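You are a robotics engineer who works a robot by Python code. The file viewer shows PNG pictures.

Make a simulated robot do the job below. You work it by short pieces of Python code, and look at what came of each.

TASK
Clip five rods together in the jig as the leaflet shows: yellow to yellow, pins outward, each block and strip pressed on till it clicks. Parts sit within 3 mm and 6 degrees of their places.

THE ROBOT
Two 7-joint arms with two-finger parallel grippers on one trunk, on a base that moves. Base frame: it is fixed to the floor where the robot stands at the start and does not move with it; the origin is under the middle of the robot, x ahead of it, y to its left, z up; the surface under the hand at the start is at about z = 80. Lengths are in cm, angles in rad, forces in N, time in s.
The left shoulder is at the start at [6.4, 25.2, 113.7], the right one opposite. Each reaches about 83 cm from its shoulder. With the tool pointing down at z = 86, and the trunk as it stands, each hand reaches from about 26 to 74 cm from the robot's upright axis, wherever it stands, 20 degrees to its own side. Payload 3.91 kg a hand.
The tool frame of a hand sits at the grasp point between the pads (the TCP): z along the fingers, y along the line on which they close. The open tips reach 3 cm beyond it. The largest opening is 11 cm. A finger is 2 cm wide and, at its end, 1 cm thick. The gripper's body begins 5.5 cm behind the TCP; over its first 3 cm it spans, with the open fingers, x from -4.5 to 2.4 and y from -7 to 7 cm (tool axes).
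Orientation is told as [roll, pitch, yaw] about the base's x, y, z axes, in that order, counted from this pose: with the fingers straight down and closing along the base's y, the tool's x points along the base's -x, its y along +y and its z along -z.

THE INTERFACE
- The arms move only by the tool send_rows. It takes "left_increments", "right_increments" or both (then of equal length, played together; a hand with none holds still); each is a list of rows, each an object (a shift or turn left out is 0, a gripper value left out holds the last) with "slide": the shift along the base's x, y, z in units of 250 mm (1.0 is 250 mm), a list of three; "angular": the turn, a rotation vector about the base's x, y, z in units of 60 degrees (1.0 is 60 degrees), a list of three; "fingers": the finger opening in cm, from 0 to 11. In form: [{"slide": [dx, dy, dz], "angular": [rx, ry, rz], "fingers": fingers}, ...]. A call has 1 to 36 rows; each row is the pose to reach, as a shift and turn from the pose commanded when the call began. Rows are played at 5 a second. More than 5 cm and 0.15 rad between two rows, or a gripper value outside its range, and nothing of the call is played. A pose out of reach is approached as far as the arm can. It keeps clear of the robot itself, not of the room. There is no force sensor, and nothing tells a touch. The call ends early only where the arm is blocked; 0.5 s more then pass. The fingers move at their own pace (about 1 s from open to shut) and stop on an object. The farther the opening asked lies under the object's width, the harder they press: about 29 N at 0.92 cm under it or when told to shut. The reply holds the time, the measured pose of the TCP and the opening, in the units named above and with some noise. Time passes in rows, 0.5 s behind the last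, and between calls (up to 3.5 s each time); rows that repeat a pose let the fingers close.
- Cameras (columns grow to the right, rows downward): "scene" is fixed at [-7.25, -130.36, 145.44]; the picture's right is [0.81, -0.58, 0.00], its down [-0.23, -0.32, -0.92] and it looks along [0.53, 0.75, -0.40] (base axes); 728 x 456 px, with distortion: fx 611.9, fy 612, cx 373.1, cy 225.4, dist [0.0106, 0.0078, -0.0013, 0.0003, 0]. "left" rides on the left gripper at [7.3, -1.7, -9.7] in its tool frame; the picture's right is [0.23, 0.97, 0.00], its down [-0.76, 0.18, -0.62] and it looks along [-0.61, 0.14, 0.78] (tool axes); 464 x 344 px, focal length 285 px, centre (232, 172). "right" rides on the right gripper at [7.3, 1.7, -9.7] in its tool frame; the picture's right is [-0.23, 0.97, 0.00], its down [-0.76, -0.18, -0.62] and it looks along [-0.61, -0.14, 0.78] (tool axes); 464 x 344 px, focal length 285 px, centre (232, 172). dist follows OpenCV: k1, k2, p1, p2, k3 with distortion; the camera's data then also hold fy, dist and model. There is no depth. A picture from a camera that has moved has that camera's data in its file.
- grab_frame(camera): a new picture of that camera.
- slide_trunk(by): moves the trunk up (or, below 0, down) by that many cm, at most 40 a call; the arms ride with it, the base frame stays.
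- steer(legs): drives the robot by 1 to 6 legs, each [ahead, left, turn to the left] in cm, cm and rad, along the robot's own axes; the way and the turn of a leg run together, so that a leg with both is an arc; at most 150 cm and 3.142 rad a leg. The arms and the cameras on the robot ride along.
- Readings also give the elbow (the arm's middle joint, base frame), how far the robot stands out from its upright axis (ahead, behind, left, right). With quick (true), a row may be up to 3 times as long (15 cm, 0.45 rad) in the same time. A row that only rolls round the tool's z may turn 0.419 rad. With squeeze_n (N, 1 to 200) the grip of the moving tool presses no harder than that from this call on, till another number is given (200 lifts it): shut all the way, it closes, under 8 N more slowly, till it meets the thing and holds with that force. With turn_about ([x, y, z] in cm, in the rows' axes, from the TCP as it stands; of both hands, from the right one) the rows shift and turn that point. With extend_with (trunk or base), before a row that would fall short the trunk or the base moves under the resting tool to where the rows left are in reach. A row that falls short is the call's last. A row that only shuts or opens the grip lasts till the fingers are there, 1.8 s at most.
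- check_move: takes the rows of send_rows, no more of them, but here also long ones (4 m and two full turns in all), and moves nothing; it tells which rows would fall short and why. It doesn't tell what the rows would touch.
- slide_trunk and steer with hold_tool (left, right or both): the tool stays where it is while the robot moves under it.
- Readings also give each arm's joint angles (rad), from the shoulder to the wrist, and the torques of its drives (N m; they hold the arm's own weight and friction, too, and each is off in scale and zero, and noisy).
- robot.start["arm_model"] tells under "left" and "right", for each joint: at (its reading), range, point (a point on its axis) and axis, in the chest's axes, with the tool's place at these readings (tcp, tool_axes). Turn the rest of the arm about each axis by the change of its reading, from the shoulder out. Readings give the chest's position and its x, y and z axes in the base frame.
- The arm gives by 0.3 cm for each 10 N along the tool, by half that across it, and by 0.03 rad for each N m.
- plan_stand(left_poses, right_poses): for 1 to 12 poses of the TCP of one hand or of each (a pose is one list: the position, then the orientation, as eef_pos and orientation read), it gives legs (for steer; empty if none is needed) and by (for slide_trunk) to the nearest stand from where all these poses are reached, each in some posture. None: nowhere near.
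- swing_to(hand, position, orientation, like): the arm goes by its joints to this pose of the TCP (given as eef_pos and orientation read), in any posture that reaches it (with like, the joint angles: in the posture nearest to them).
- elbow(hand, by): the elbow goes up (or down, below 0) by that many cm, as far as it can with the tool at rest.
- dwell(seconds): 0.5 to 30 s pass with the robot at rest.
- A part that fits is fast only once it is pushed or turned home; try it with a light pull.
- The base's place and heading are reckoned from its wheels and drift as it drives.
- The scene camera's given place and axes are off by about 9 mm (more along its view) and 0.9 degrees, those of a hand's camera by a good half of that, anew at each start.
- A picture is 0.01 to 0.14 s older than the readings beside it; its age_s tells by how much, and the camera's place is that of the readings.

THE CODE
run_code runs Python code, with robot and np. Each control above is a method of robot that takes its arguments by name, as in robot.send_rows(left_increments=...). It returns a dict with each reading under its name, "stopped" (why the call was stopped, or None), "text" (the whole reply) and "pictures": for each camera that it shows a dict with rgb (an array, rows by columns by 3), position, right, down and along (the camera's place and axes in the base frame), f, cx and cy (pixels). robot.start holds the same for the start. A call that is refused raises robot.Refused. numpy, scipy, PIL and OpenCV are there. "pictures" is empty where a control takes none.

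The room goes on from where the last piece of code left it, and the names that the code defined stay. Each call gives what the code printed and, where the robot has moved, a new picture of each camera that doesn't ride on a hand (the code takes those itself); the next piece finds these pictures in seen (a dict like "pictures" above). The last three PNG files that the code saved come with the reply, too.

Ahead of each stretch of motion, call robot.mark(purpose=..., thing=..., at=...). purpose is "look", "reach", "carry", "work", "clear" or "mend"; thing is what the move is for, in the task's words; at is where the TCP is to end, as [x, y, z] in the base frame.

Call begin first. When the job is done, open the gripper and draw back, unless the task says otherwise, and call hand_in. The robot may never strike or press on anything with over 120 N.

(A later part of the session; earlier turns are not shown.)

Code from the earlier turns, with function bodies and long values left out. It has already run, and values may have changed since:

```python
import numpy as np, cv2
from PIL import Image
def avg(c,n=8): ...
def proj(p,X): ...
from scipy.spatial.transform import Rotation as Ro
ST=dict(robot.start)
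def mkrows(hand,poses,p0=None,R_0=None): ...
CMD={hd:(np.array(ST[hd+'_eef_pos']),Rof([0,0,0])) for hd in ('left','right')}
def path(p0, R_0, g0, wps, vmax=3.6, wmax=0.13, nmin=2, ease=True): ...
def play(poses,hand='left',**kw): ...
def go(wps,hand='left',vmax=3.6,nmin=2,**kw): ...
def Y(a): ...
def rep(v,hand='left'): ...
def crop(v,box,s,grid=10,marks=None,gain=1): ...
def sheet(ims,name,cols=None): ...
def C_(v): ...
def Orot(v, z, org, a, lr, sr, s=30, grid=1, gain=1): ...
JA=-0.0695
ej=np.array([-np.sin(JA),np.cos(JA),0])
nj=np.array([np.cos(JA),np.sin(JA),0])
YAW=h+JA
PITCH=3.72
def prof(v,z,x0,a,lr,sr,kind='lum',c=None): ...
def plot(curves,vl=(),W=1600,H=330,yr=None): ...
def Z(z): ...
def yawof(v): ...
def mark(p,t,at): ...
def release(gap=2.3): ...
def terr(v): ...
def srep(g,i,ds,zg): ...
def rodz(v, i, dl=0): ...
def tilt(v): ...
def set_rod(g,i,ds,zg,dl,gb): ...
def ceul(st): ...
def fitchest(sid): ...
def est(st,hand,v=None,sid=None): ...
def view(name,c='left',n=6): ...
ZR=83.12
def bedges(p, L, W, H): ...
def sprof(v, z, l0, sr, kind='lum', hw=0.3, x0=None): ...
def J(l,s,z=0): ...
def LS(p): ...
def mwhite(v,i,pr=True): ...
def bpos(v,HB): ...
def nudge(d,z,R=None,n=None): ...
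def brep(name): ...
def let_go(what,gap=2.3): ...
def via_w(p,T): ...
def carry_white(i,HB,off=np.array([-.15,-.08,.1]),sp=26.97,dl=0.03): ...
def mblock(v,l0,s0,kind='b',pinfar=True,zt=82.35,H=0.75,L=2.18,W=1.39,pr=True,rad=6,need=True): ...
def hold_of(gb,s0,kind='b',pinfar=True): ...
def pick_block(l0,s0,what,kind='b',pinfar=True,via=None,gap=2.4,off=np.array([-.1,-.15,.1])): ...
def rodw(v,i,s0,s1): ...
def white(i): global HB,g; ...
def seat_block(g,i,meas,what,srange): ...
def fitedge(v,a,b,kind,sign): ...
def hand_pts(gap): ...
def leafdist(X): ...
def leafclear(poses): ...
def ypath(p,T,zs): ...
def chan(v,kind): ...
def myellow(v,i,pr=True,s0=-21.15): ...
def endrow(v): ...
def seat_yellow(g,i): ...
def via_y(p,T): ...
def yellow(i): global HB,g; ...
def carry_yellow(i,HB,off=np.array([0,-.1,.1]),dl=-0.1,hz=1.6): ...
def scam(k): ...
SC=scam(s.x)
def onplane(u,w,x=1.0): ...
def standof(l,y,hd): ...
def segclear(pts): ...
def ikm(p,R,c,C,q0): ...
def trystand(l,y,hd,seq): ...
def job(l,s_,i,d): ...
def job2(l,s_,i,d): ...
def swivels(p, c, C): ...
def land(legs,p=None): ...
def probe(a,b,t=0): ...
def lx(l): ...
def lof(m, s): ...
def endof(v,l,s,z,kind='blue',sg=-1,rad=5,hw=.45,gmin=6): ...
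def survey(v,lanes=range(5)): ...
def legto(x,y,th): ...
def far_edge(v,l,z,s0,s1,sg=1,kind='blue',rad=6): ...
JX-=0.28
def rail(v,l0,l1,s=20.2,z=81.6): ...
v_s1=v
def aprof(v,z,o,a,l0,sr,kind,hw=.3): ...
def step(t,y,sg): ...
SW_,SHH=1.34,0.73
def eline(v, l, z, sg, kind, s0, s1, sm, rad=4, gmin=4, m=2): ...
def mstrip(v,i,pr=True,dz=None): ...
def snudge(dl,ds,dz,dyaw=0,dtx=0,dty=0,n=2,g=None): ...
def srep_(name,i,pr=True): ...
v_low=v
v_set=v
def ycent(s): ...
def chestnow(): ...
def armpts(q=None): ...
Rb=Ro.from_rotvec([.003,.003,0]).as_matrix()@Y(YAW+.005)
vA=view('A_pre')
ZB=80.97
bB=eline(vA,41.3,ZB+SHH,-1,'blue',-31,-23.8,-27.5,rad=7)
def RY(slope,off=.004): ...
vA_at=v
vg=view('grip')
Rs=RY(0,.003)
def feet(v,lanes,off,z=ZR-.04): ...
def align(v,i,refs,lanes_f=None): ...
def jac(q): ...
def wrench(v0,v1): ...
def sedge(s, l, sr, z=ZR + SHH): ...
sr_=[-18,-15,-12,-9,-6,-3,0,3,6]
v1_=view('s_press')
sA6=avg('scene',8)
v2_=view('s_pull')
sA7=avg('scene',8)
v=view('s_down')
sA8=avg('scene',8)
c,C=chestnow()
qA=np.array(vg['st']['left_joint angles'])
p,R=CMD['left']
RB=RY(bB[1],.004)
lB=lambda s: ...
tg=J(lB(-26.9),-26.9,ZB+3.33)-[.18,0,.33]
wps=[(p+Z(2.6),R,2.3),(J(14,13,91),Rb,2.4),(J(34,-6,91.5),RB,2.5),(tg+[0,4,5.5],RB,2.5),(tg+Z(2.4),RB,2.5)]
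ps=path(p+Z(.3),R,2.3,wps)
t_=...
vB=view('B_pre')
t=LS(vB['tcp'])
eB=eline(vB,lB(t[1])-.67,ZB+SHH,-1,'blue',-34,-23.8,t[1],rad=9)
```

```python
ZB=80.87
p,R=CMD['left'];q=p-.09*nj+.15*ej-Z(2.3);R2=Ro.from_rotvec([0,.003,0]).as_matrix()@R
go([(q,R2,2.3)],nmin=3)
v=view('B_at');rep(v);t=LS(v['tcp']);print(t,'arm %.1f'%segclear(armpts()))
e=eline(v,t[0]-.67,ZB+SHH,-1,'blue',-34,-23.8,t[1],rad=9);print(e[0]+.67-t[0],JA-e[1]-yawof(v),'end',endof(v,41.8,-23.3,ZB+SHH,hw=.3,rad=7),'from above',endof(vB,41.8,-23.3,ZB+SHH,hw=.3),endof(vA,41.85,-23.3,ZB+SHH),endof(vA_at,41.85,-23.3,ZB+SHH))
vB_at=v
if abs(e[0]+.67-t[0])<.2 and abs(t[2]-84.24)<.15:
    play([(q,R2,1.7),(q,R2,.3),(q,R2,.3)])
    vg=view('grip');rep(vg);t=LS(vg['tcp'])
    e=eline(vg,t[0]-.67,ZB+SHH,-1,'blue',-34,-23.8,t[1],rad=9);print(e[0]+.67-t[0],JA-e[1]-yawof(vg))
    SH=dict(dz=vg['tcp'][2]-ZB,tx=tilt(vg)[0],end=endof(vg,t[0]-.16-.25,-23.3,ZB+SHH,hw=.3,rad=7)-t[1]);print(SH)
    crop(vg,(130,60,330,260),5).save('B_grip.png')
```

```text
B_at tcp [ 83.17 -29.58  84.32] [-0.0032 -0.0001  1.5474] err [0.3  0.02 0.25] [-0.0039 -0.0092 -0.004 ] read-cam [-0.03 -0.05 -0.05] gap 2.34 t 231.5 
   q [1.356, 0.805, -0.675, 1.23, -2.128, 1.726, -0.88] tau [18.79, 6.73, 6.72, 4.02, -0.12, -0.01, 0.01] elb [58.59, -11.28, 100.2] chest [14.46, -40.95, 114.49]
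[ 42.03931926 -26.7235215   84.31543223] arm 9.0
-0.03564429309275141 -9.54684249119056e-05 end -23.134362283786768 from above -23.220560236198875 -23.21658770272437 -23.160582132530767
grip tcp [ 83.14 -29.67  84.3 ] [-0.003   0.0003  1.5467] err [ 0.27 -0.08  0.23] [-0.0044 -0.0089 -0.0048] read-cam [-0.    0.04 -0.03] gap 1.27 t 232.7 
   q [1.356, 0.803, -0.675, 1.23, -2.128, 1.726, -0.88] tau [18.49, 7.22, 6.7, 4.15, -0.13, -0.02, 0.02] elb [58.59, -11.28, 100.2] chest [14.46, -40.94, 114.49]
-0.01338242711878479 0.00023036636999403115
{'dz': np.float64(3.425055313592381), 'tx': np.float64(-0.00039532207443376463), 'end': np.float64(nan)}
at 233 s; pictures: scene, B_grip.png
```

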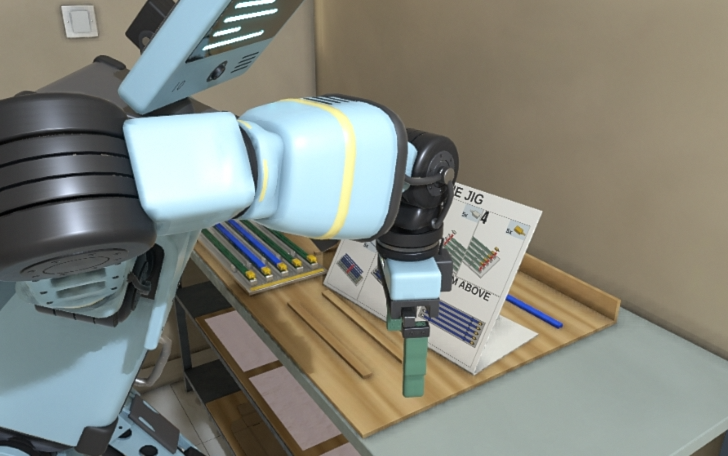

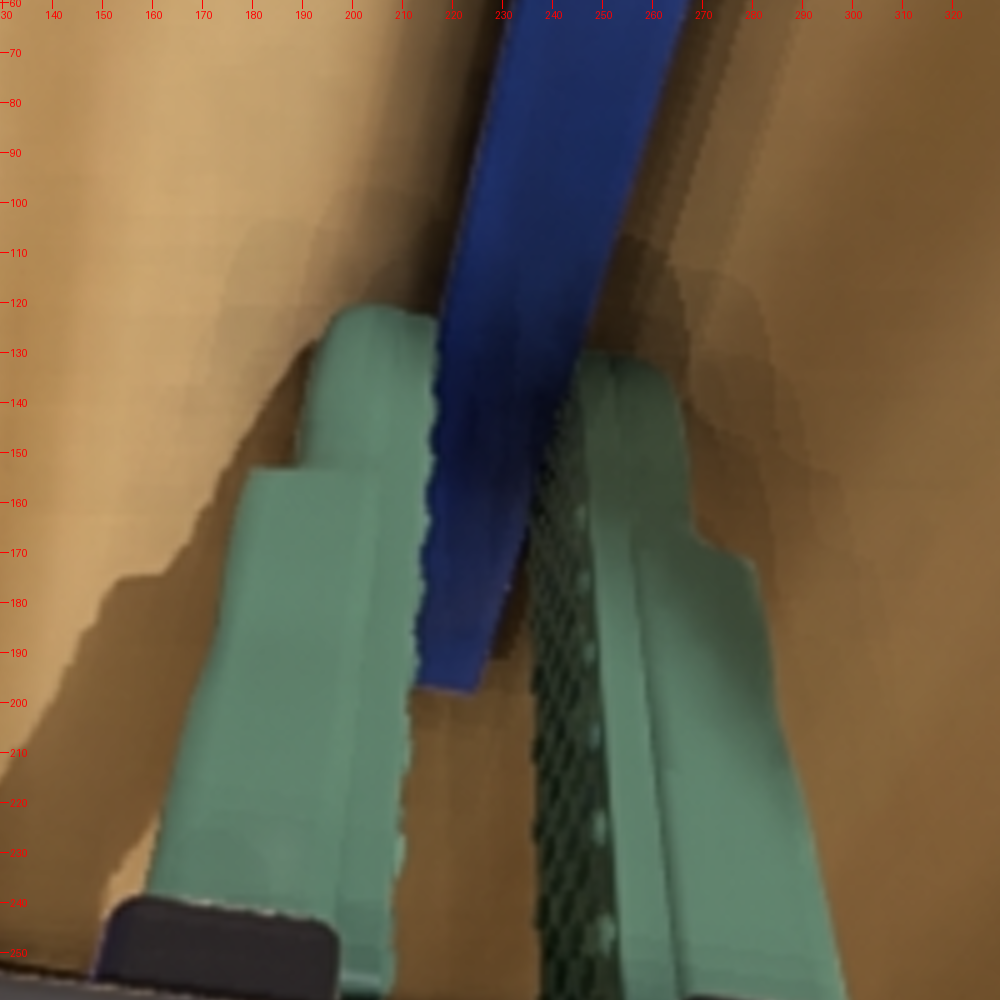

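```python
SH['end']=3.59;sB0=avg('scene',6)
mark('carry','blue strip',J(0.2,22.4,ZR+SH['dz']))
p,R=CMD['left']
go([(p+Z(1.2)+[0,.2,0],R,None),(p+Z(4.2)+[0,2,0],R,None)])
v=view('B_up');rep(v);sB1=avg('scene',6);print('arm %.1f'%segclear(armpts()))
def bend(s,u0,u1,w0,w1):
    # tip of the blue blob furthest to the right
    b=chan(s,'blue')[w0:w1,u0:u1];m=b>40;yy,xx=np.nonzero(m);k=xx>xx.max()-6;return np.array([xx[k].mean()+u0,yy[k].mean()+w0])
t0=J(lB(-68.6),-68.6,ZB+.4);d_=v['tcp']-vg['tcp']
print('tail moved',bend(sB1,520,590,270,345)-bend(sB0,520,590,270,345),'expected',proj(SC,t0+d_)-proj(SC,t0),'per cm of height',proj(SC,t0+Z(1))-proj(SC,t0),tilt(v)-tilt(vg))
sheet([crop(sB0,(495,275,585,345),7,grid=10),crop(sB1,(495,275,585,345),7,grid=10)],'B_up.png',2)
```

```text
B_up tcp [ 82.95 -27.78  88.58] [-0.0027 -0.0007  1.5468] err [ 0.08 -0.18  0.31] [-0.0034 -0.0087 -0.0047] read-cam [-0.06  0.01 -0.2 ] gap 1.27 t 233.9 
   q [1.391, 0.867, -0.651, 1.297, -2.08, 1.808, -0.874] tau [18.8, 7.69, 7.04, 3.86, -0.09, 0.04, 0.02] elb [58.47, -9.77, 101.79] chest [14.46, -40.95, 114.49]
arm 9.2
tail moved [ -5.10353535 -22.24747475] expected [ -6.01195108 -23.1235099 ] per cm of height [ 0.6696088  -4.47303255] [0.00099556 0.00026519]
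at 234 s; pictures: scene, B_up.png
```

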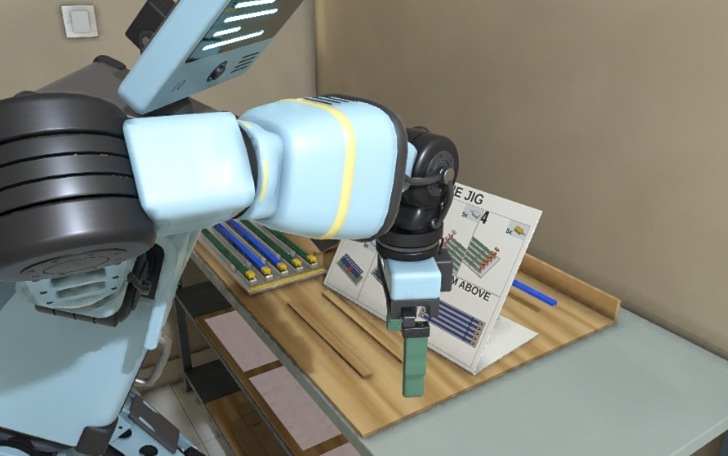

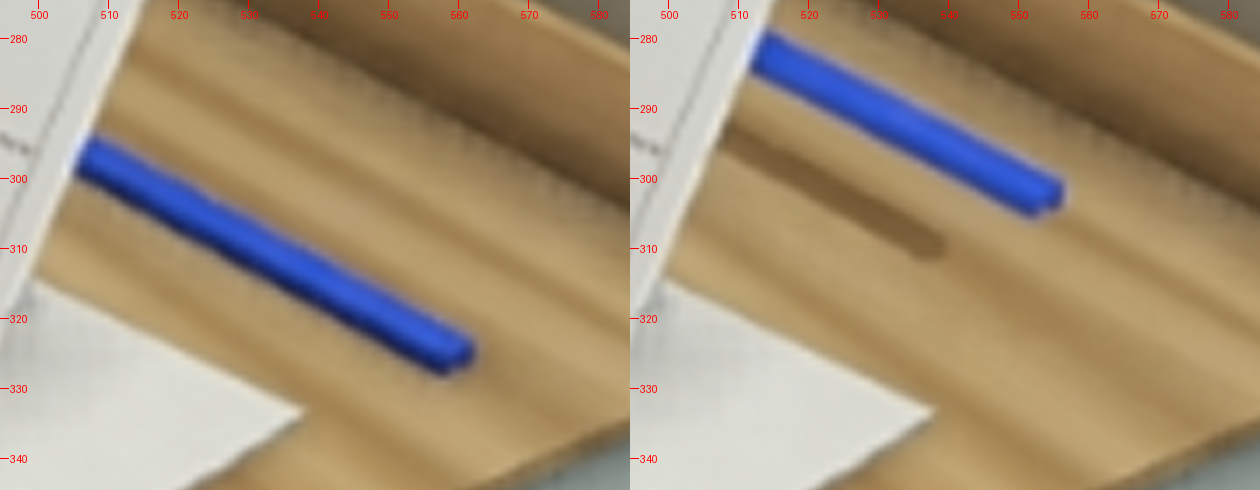

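```python
p,R=CMD['left'];Rs=Ro.from_rotvec([-.001,.004,0]).as_matrix()@Y(YAW+.004)
OFFS=np.array([.15,0,.25])
tg=J(.25,26.16-.3-SH['end'],ZR+.08+SH['dz']+1.1)-OFFS
wps=[(np.array([82.6,-12,88.6]),Rs,None),(np.array([80.,5,88.7]),Rs,None),(np.array([70.,17,88.7]),Rs,None),(np.array([54.,21.5,88.5]),Rs,None),(tg,Rs,None)]
ps=path(p,R,.3,wps);print(len(ps),robot.check_move(left_increments=mkrows('left',ps))['text'][:200])
print([ (q[0][:2]-42.1*ej[:2]).round(0).tolist() for q in ps])
play(ps)
v,_=srep_('hov',0);print(ST['left_joint angles'])
sB2=avg('scene',8);print(np.round(np.array(sedge(sB2,.2,sr_))-sedge(sB2,2*PITCH+.2,sr_),2))
Image.fromarray(v['rgb']).resize((1392,1032),Image.LANCZOS).save('B_hov.png')
```

```text
23 every row is in reach
[[80.0, -68.0], [80.0, -64.0], [80.0, -61.0], [80.0, -57.0], [80.0, -54.0], [79.0, -50.0], [79.0, -47.0], [79.0, -43.0], [78.0, -40.0], [77.0, -37.0], [76.0, -34.0], [74.0, -31.0], [71.0, -28.0], [68.0, -26.0], [66.0, -24.0], [63.0, -23.0], [59.0, -22.0], [56.0, -21.0], [52.0, -21.0], [49.0, -20.0], [45.0, -20.0], [43.0, -20.0], [42.0, -20.0]]
hov ls [ 0.19  22.243 87.683] tilt [-0.0063  0.0029] yaw -0.0719 err [ 0.09 -0.02  0.21] gap 1.27 tau [-5.83, 13.68, 3.8, -3.48, 0.0, 0.1, -0.04]
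strip near 0.191 slope 0.0043 n14 | far 0.121 slope 0.0024 n11 | tcp l 0.190 under 1.14
   rod 1 off -0.181 slope -0.0014 n11
   rod 2 off 0.244 slope -0.0008 n16
[1.138, 2.368, -1.901, 1.738, -0.747, 0.644, -2.286]
[0.98 1.04 1.04 1.02 1.04 0.96 0.98 0.88 0.28]
at 239 s; pictures: scene, B_hov.png
```

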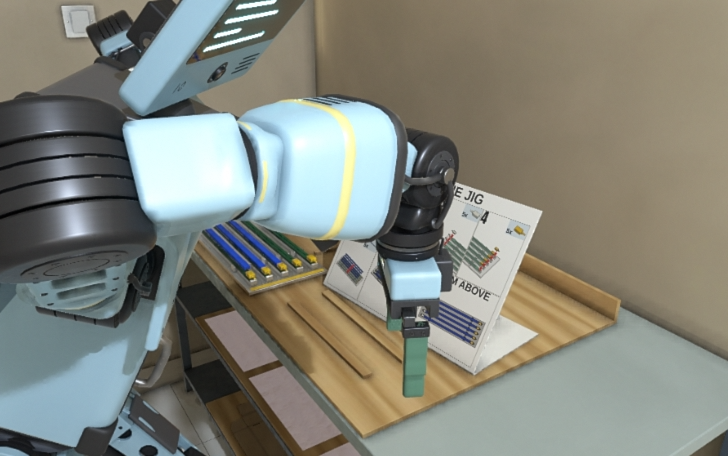

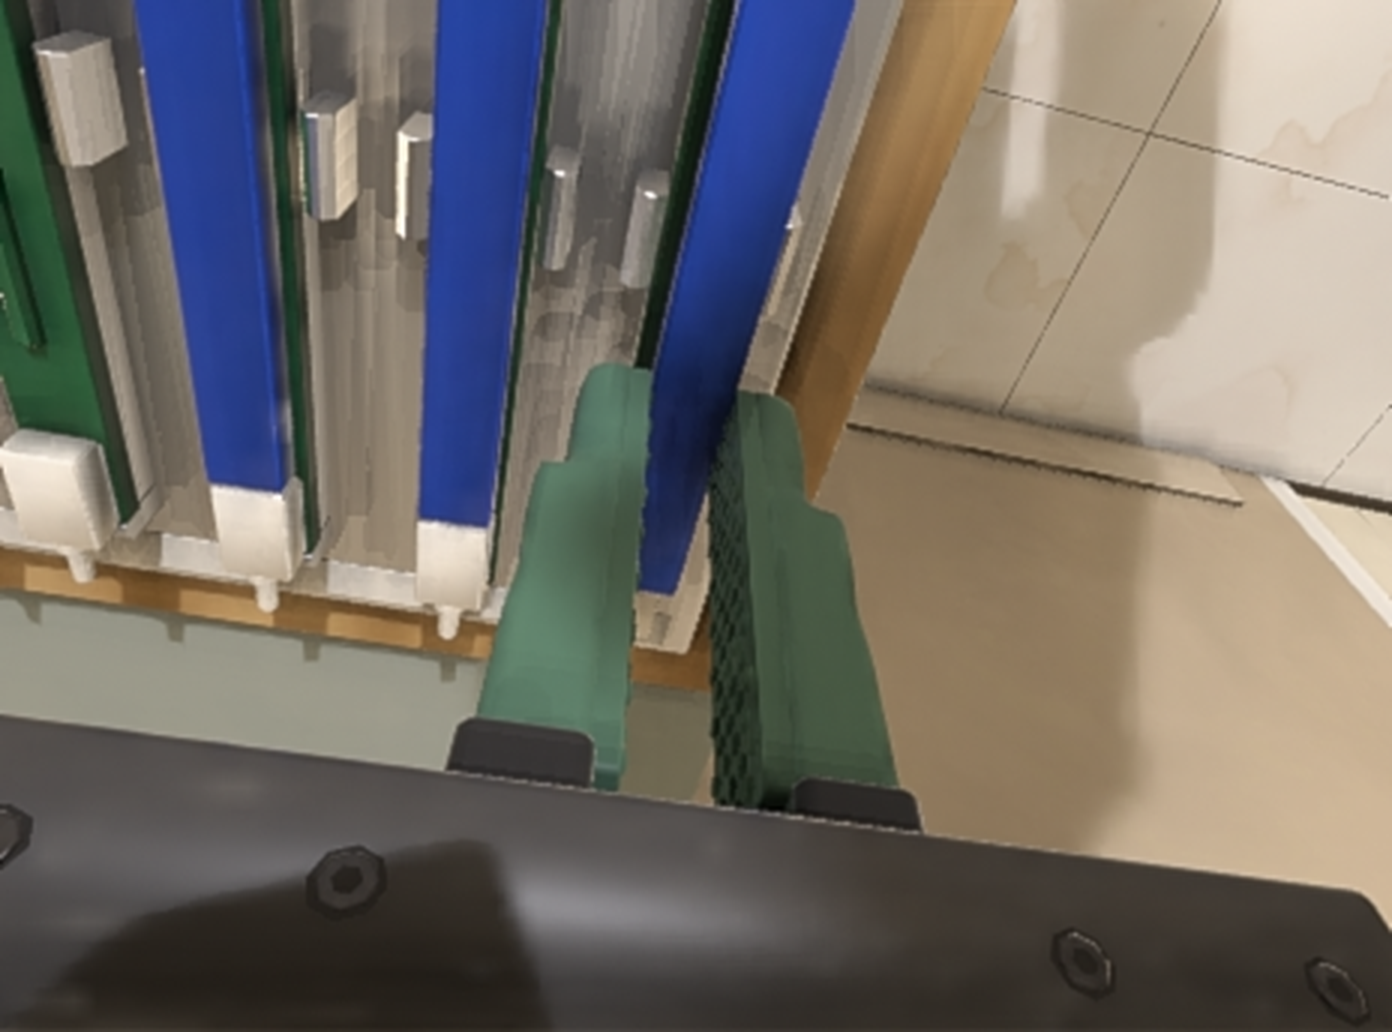

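```python
def align2(v,i,pr=True,ends=()):
    t=LS(v['tcp']);sm=t[1];zb=t[2]-SH['dz'];lc=LS(C_(v)['position'])[0]
    a=eline(v,t[0]-SW_/2,zb+SHH,-1,'blue',sm-7,min(sm+11,sm+SH['end']-.3),sm)
    own=eline(v,i*PITCH+.22+.81,ZR,1,'nr',sm-7,sm-.8,sm-3,rad=5,gmin=3)
    res=[]
    for j in range(5):
        if j==i: continue
        sg=1 if j*PITCH>lc else -1
        if j in DONE: e=eline(v,j*PITCH+.2+sg*.67,ZR+SHH,sg,'blue',sm-7,min(sm+13,25.5),sm,rad=6);w=.67
        else: e=eline(v,j*PITCH+.2+sg*.805,ZR,sg,'green',sm-7,min(sm+13,25.5),sm,rad=6);w=.805
        if e[2]>5: res.append((j,e[0]-sg*w-j*PITCH,e[1],e[2]))
    print('strip l %.3f slope %.4f | own rod l %.3f slope %.4f n%d | dl %.3f | under %.2f'%(a[0]+.67,a[1],own[0]-.82,own[1],own[2],own[0]-.82-a[0]-.67,zb-ZR),'tilt',tilt(v).round(4),'yaw %.4f'%yawof(v),'err',terr(v).round(2))
    print('   others',[(j+1,round(o,3),round(float(k),4)) for j,o,k,n in res])
    if ends: print('   ends',[round(float(endof(v,j*PITCH+.22,26.,ZR+SHH,'nr',-1,hw=.35)),3) for j in ends],'held',round(sm+SH['end'],3))
    return own[0]-.82-a[0]-.67
DONE={1,2}
align2(v,0,ends=(1,2));print('foot',endof(v,3*PITCH+.2,26.1,ZR,'b',1,hw=.3))
t=LS(v['tcp']);print('held end seen',endof(v,t[0]-.3,t[1]+3.59,t[2]-SH['dz']+SHH,'nr',-1,hw=.15))
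SHs=SH;SH=dict(dz=3.39,end=22.8);DONE=set()
for x in (v_low,v_set): align2(x,2)
SH=SHs;DONE={1,2}
sheet([Orot(v,ZR+SHH,(JX,0),JA,(-2,12),(16,30),60)],'B_hov2.png')
```

```text
strip l 0.188 slope 0.0038 | own rod l 0.285 slope 0.0036 n10 | dl 0.097 | under 1.14 tilt [-0.0063  0.0029] yaw -0.0719 err [ 0.09 -0.02  0.21]
   others [(2, np.float64(0.235), 0.0), (3, np.float64(0.393), 0.0014)]
   ends [25.908, 25.897] held 25.833
foot 25.97091021932055
held end seen 25.770591116105884
strip l 7.634 slope 0.0018 | own rod l 7.613 slope -0.0040 n11 | dl -0.021 | under 0.52 tilt [-0.0043  0.0016] yaw -0.0709 err [ 0.17 -0.14  0.35]
   others [(1, np.float64(0.19), 0.0023), (2, np.float64(0.166), 0.0002), (4, np.float64(0.187), -0.0007), (5, np.float64(0.21), -0.0043)]
strip l 7.608 slope 0.0020 | own rod l 7.584 slope -0.0027 n10 | dl -0.024 | under 0.07 tilt [-0.0059  0.0043] yaw -0.0710 err [ 0.15 -0.19  0.62]
   others [(1, np.float64(0.184), 0.0026), (2, np.float64(0.152), 0.0006), (4, np.float64(0.13), -0.0015), (5, np.float64(0.128), -0.0049)]
at 239 s; pictures: B_hov2.png
```

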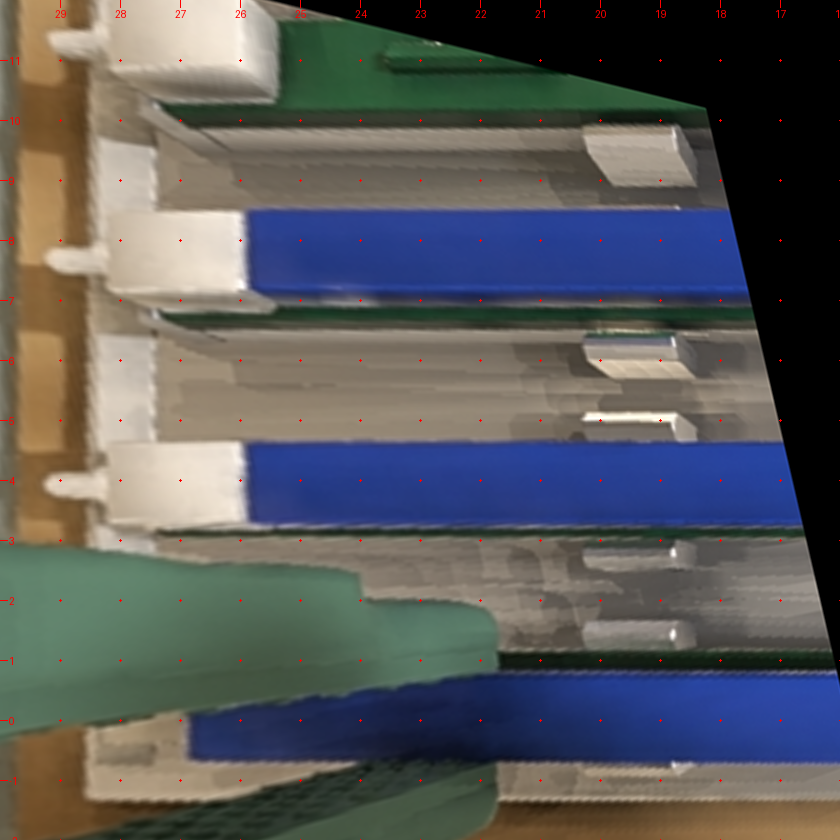

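```python
def ends2(v,lanes):
    t=LS(v['tcp']);e=np.nanmean([endof(v,j*PITCH+.22,25.9,ZR+.07+SHH,'nr',-1,hw=.35) for j in lanes]);hd_=endof(v,t[0]-.3,t[1]+SH['end'],t[2]-SH['dz']+SHH,'nr',-1,hw=.15)
    print('   seated ends %.3f held %.3f -> ds %.3f'%(e,hd_,e-hd_));return e-hd_
vBh=v;ends2(v,(1,2))
snudge(.15,.05,-.9,dyaw=.001,n=3)
v=view('s_low');align2(v,0);ends2(v,(1,2));print(wrench(vBh,v))
sB3=avg('scene',8);print(np.round(np.array(sedge(sB3,.2,sr_))-sedge(sB3,PITCH+.2,sr_),2))
sheet([crop(sB3,(225,235,325,295),9,grid=10),crop(v,(100,20,330,240),2.5)],'B_low.png')
```

```text
seated ends 25.841 held 25.771 -> ds 0.071
strip l 0.418 slope 0.0033 | own rod l 0.341 slope 0.0019 n10 | dl -0.077 | under 0.33 tilt [-0.0048  0.0034] yaw -0.0724 err [ 0.17 -0.08  0.3 ]
   others [(2, np.float64(0.296), 0.0004), (3, np.float64(0.472), 0.0021)]
   seated ends 25.896 held 25.803 -> ds 0.093
(array([-0.3 , -0.28,  0.32,  0.36,  0.11, -0.31,  0.11]), array([-0.4,  0.6, -0. ]), array([-0.08,  0.35,  0.13, -0.15,  0.  ,  0.  , -0.  ]))
[0.44 0.52 0.6  0.56 0.52 0.48 0.5  0.48 0.04]
at 240 s; pictures: scene, B_low.png
```

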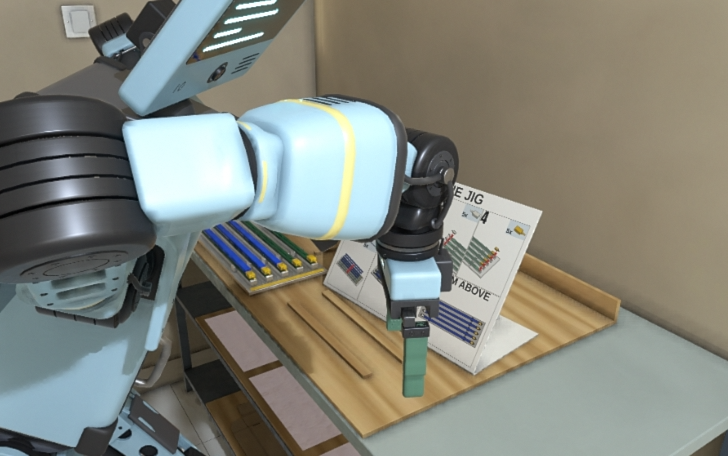

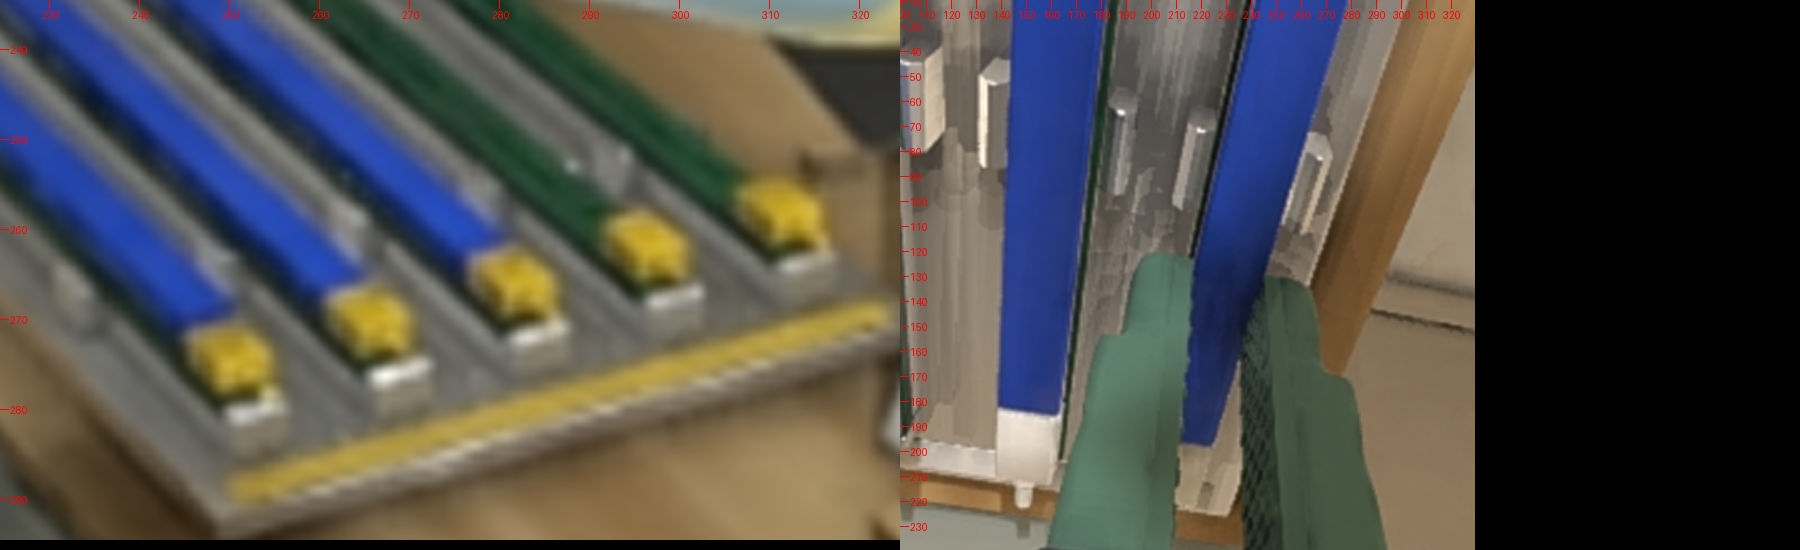

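```python
mark('work','blue strip',J(.3,22.3,ZR+SH['dz']))
vBl=v
snudge(-.09,.04,-.55,n=3)
v=view('s_set');align2(v,0);ends2(v,(1,2));print(wrench(vBl,v))
sB4=avg('scene',8);print(np.round(np.array(sedge(sB4,.2,sr_))-sedge(sB4,PITCH+.2,sr_),2),(ycent(sB4)-ycent(sA8)).round(2).tolist())
sheet([crop(sB4,(225,235,325,295),9,grid=10),crop(v,(100,20,330,240),2.5)],'B_set.png')
```

```text
strip l 0.338 slope 0.0039 | own rod l 0.287 slope 0.0024 n10 | dl -0.051 | under 0.12 tilt [-0.0069 -0.0009] yaw -0.0729 err [ 0.17 -0.09  0.64]
   others [(2, np.float64(0.237), 0.001), (3, np.float64(0.396), 0.0025)]
   seated ends 25.860 held 25.829 -> ds 0.030
(array([ 0.42, -1.9 , -2.84,  0.19, -0.36,  0.3 , -0.07]), array([ 2.5, -2.9,  9.4]), array([-0.08,  0.35,  0.14, -0.15,  0.  ,  0.  , -0.  ]))
[ 0.32  0.4   0.46  0.4   0.44  0.36  0.34  0.28 -0.04] [[0.23, 0.3], [-0.04, -0.07], [-0.0, -0.01], [-0.0, 0.0], [0.0, 0.0]]
at 241 s; pictures: scene, B_set.png
```

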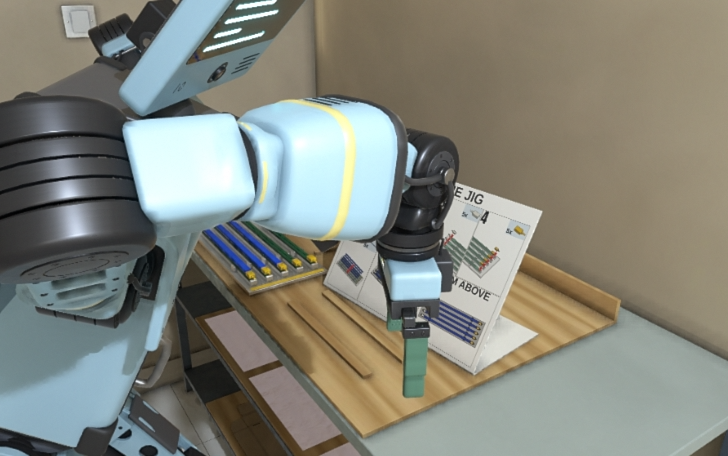

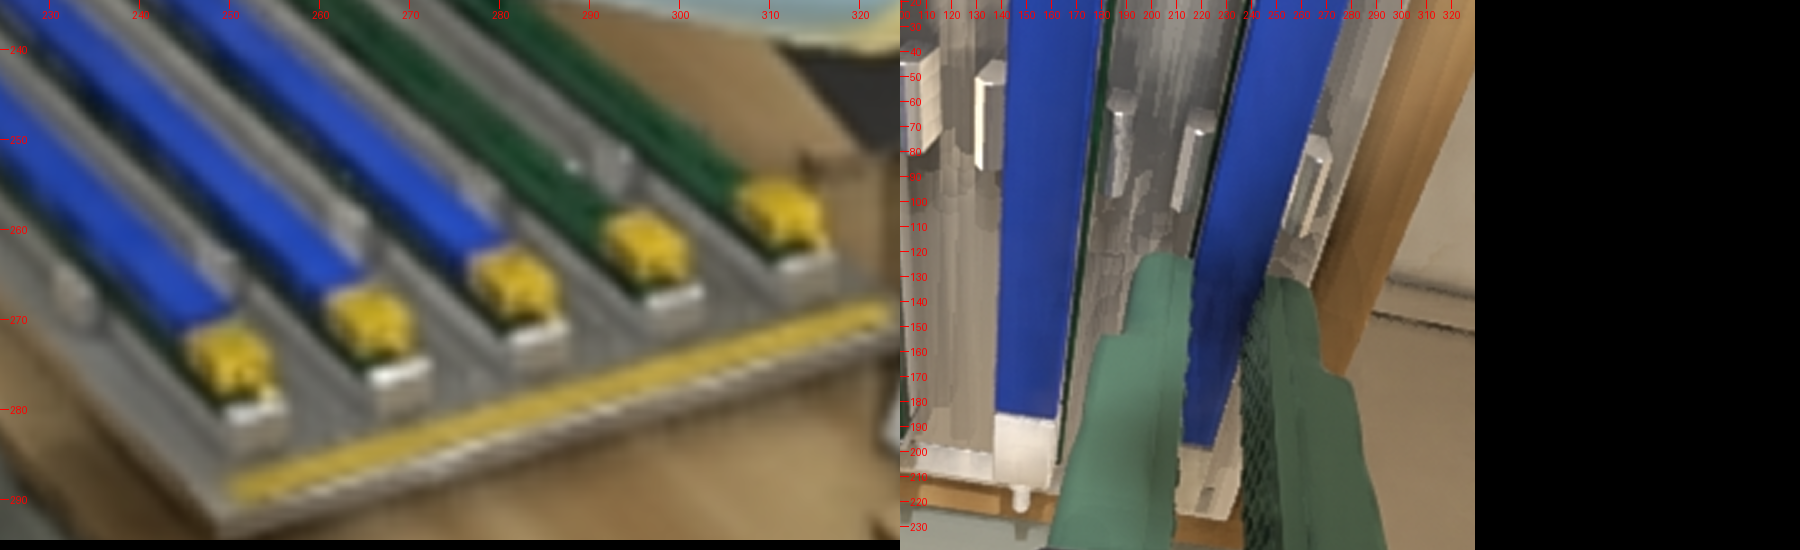

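```python
snudge(-.02,0,-.62,dtx=.011,n=3)
v1_=view('s_press');align2(v1_,0);ends2(v1_,(1,2));print(wrench(vBl,v1_))
sB5=avg('scene',8);print(np.round(np.array(sedge(sB5,.2,sr_))-sedge(sB5,PITCH+.2,sr_),2),(ycent(sB5)-ycent(sA8)).round(2).tolist())
sheet([crop(sB5,(225,235,325,295),9,grid=10),crop(v1_,(100,20,330,240),2.5)],'B_press.png')
```

```text
strip l 0.306 slope 0.0029 | own rod l 0.276 slope 0.0014 n10 | dl -0.030 | under 0.07 tilt [ 0.002 -0.002] yaw -0.0719 err [ 0.15 -0.14  1.21]
   others [(2, np.float64(0.231), -0.0006), (3, np.float64(0.384), 0.001)]
   seated ends 25.856 held 25.998 -> ds -0.142
(array([ 1.12, -5.22, -5.79,  0.67, -0.82, -0.21, -0.09]), array([ 3.6, -7.2, 23.4]), array([-0.08,  0.35,  0.13, -0.15,  0.  , -0.  ,  0.  ]))
[ 0.14  0.2   0.26  0.22  0.2   0.2   0.22  0.12 -0.2 ] [[0.1, 0.29], [-0.03, -0.07], [-0.0, -0.01], [-0.0, 0.01], [-0.01, -0.01]]
at 241 s; pictures: scene, B_press.png
```

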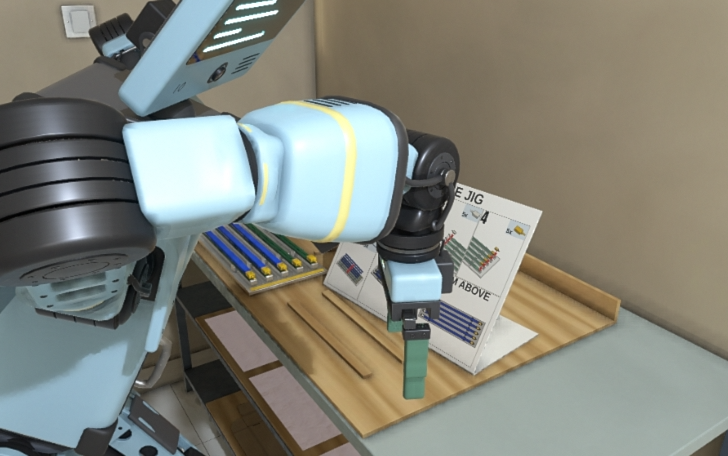

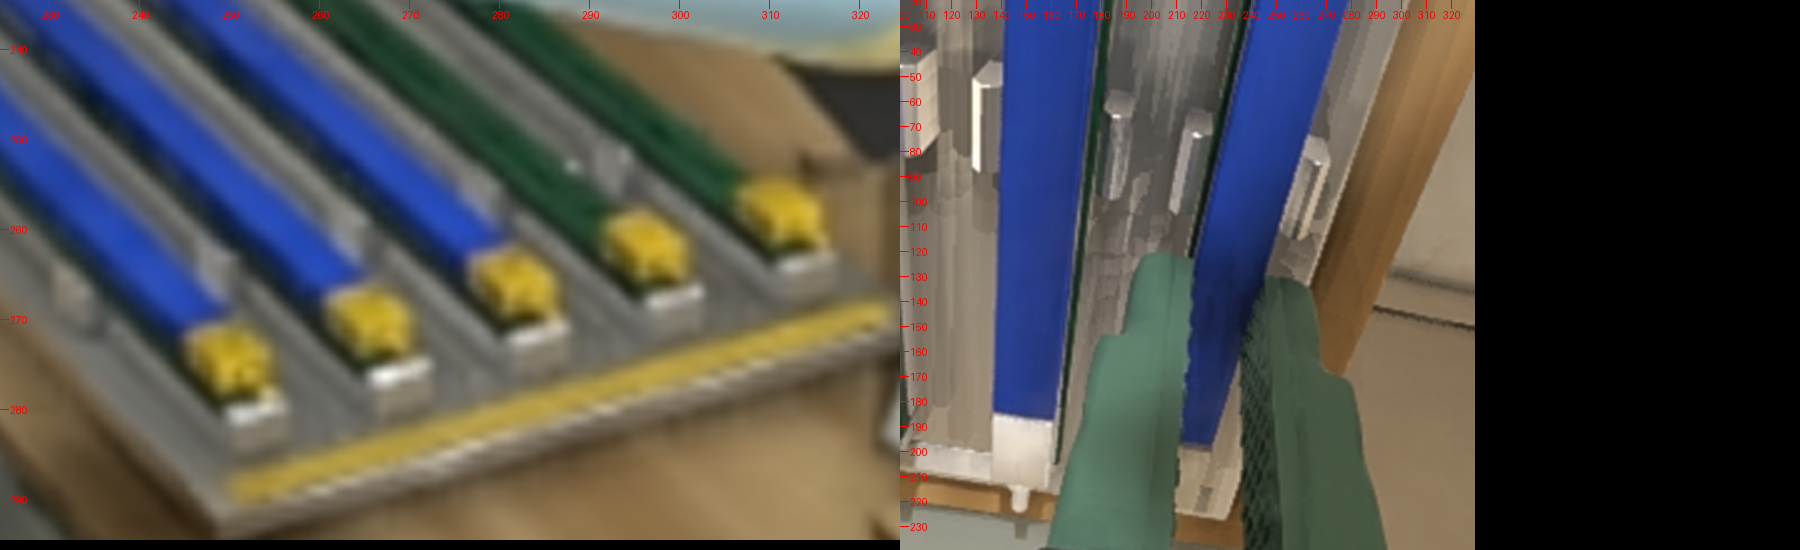

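```python
snudge(-.03,0,1.21-.1+.42,dtx=-.008,n=3)
v2_=view('s_pull');align2(v2_,0)
sB6=avg('scene',8);print(np.round(np.array(sedge(sB6,.2,sr_))-sedge(sB6,PITCH+.2,sr_),2));print((ycent(sB6)-ycent(sB5)).round(2).tolist())
sheet([crop(sB5,(195,215,295,285),8,grid=0),crop(sB6,(195,215,295,285),8,grid=0),crop(v1_,(130,160,250,230),6.6),crop(v2_,(130,160,250,230),6.6)],'B_pull.png',2)
```

```text
strip l 0.216 slope 0.0003 | own rod l 0.146 slope -0.0037 n11 | dl -0.070 | under 0.76 tilt [-0.0009  0.0006] yaw -0.0701 err [ 0.1  -0.05  0.37]
   others [(2, np.float64(0.252), -0.0014), (3, np.float64(0.42), 0.0001)]
[0.58 0.6  0.66 0.56 0.64 0.62 0.66 0.64 0.12]
[[-0.47, -2.3], [-0.05, -0.04], [0.01, -0.0], [-0.0, 0.0], [0.0, 0.01]]
at 242 s; pictures: scene, B_pull.png
```

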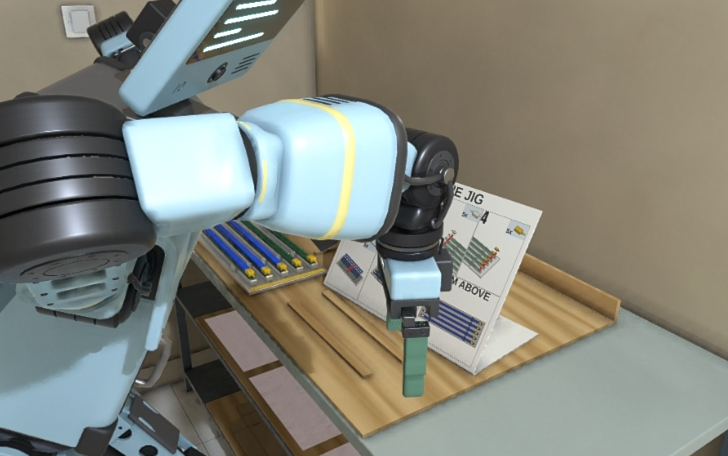

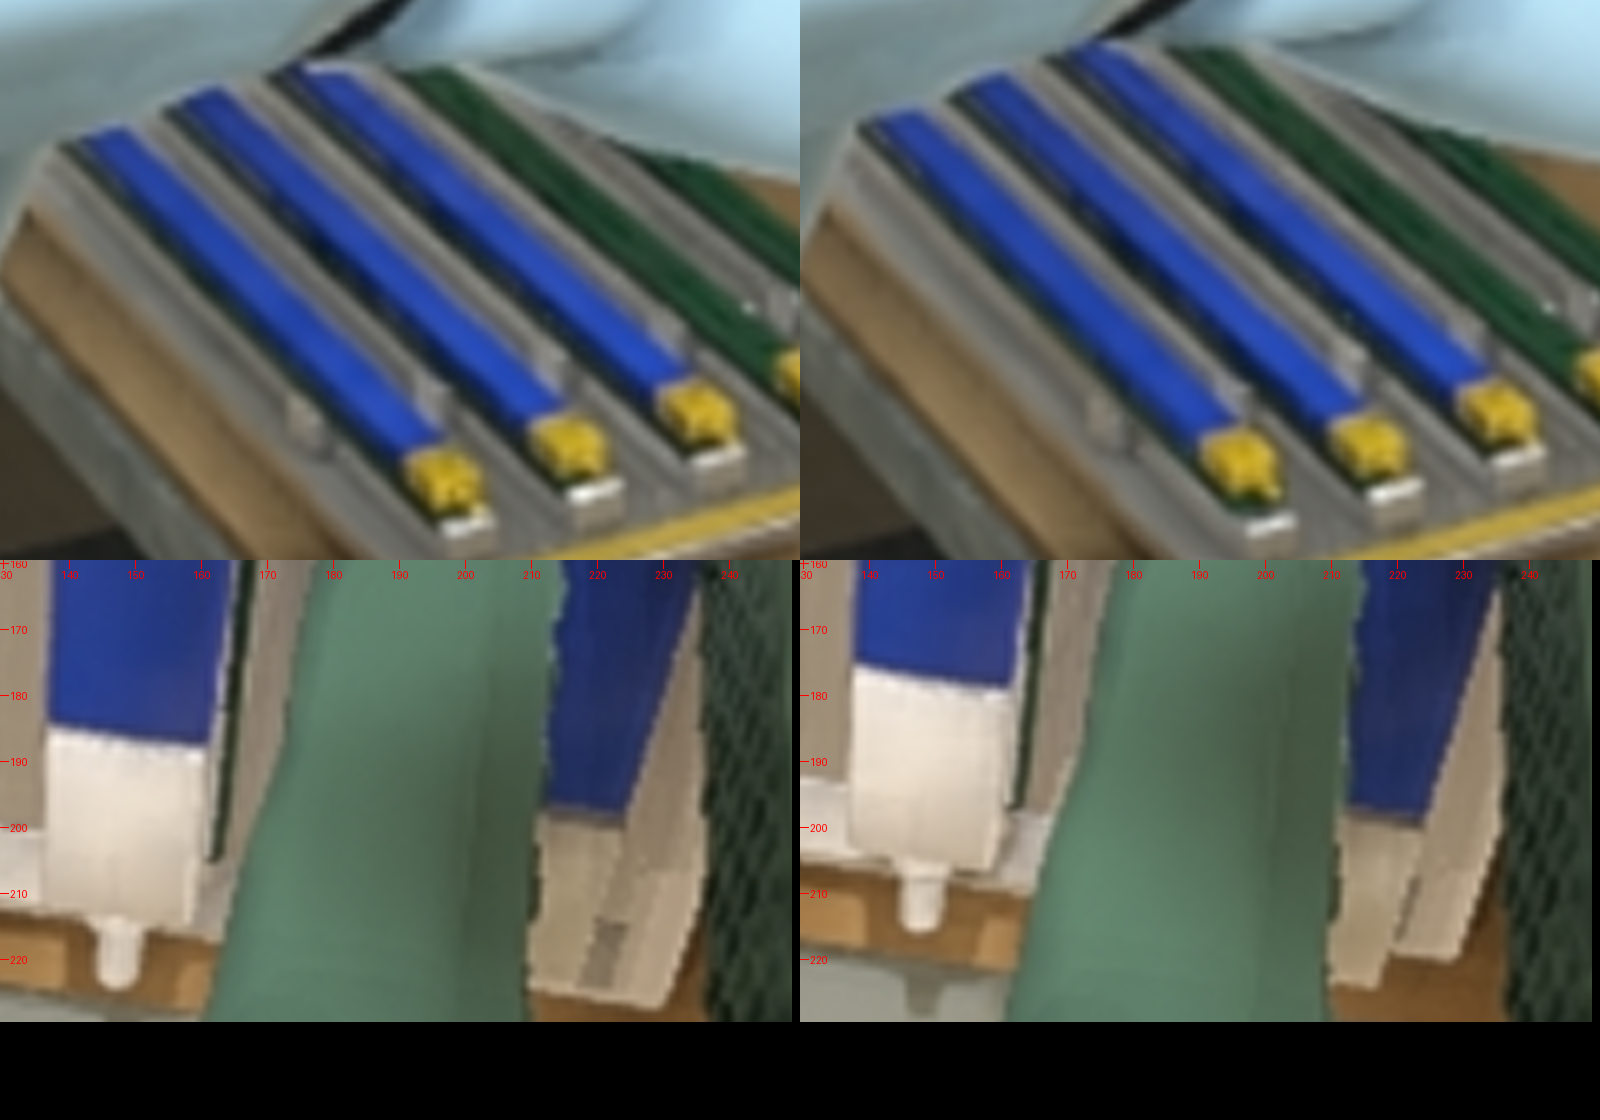

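```python
snudge(.03,0,-.98,dtx=.005,n=3)
v=view('s_down');align2(v,0);print(wrench(v2_,v))
sB7=avg('scene',8);print((ycent(sB7)-ycent(sB5)).round(2).tolist())
DONE={0,1,2}
# geometry of the last two strips from earlier pictures
ZB=80.87
for x in (vA,vA_at,v_s1,vB_at):
    t=LS(x['tcp']);lc=LS(C_(x)['position']);print(x['name'],lc.round(2))
sheet([Orot(vA_at,ZB+1.34,(JX,0),JA,(49.5,57),(-31,-14),60),Orot(vA,ZB+1.34,(JX,0),JA,(49.5,57),(-31,-14),60)],'CD1.png',1)
plot([prof(vA_at,ZB+1.34,JX,JA,(51,57),(-27,-25),k) for k in ('r','g','b')],vl=np.arange(51,57,.25)).save('CD2.png')
```

```text
strip l 0.268 slope 0.0010 | own rod l 0.237 slope -0.0010 n10 | dl -0.031 | under 0.11 tilt [-0.0086  0.0021] yaw -0.0710 err [ 0.13 -0.1   0.7 ]
   others [(2, np.float64(0.252), -0.0009), (3, np.float64(0.416), 0.0008)]
(array([ 1.87, -2.7 , -1.5 ,  0.12, -0.03, -0.34, -0.08]), array([-1.3, -3. , 10.7]), array([-0.08,  0.35,  0.14, -0.15,  0.  ,  0.  , -0.  ]))
[[0.11, -0.02], [0.01, -0.0], [-0.01, -0.01], [0.0, 0.01], [0.01, 0.02]]
A_pre [ 48.97 -31.29 100.96]
A_at [ 50.03 -32.77  93.44]
at [45.23 -4.88 94.24]
B_at [ 43.98 -34.45  93.43]
at 243 s; pictures: scene, CD1.png, CD2.png
```

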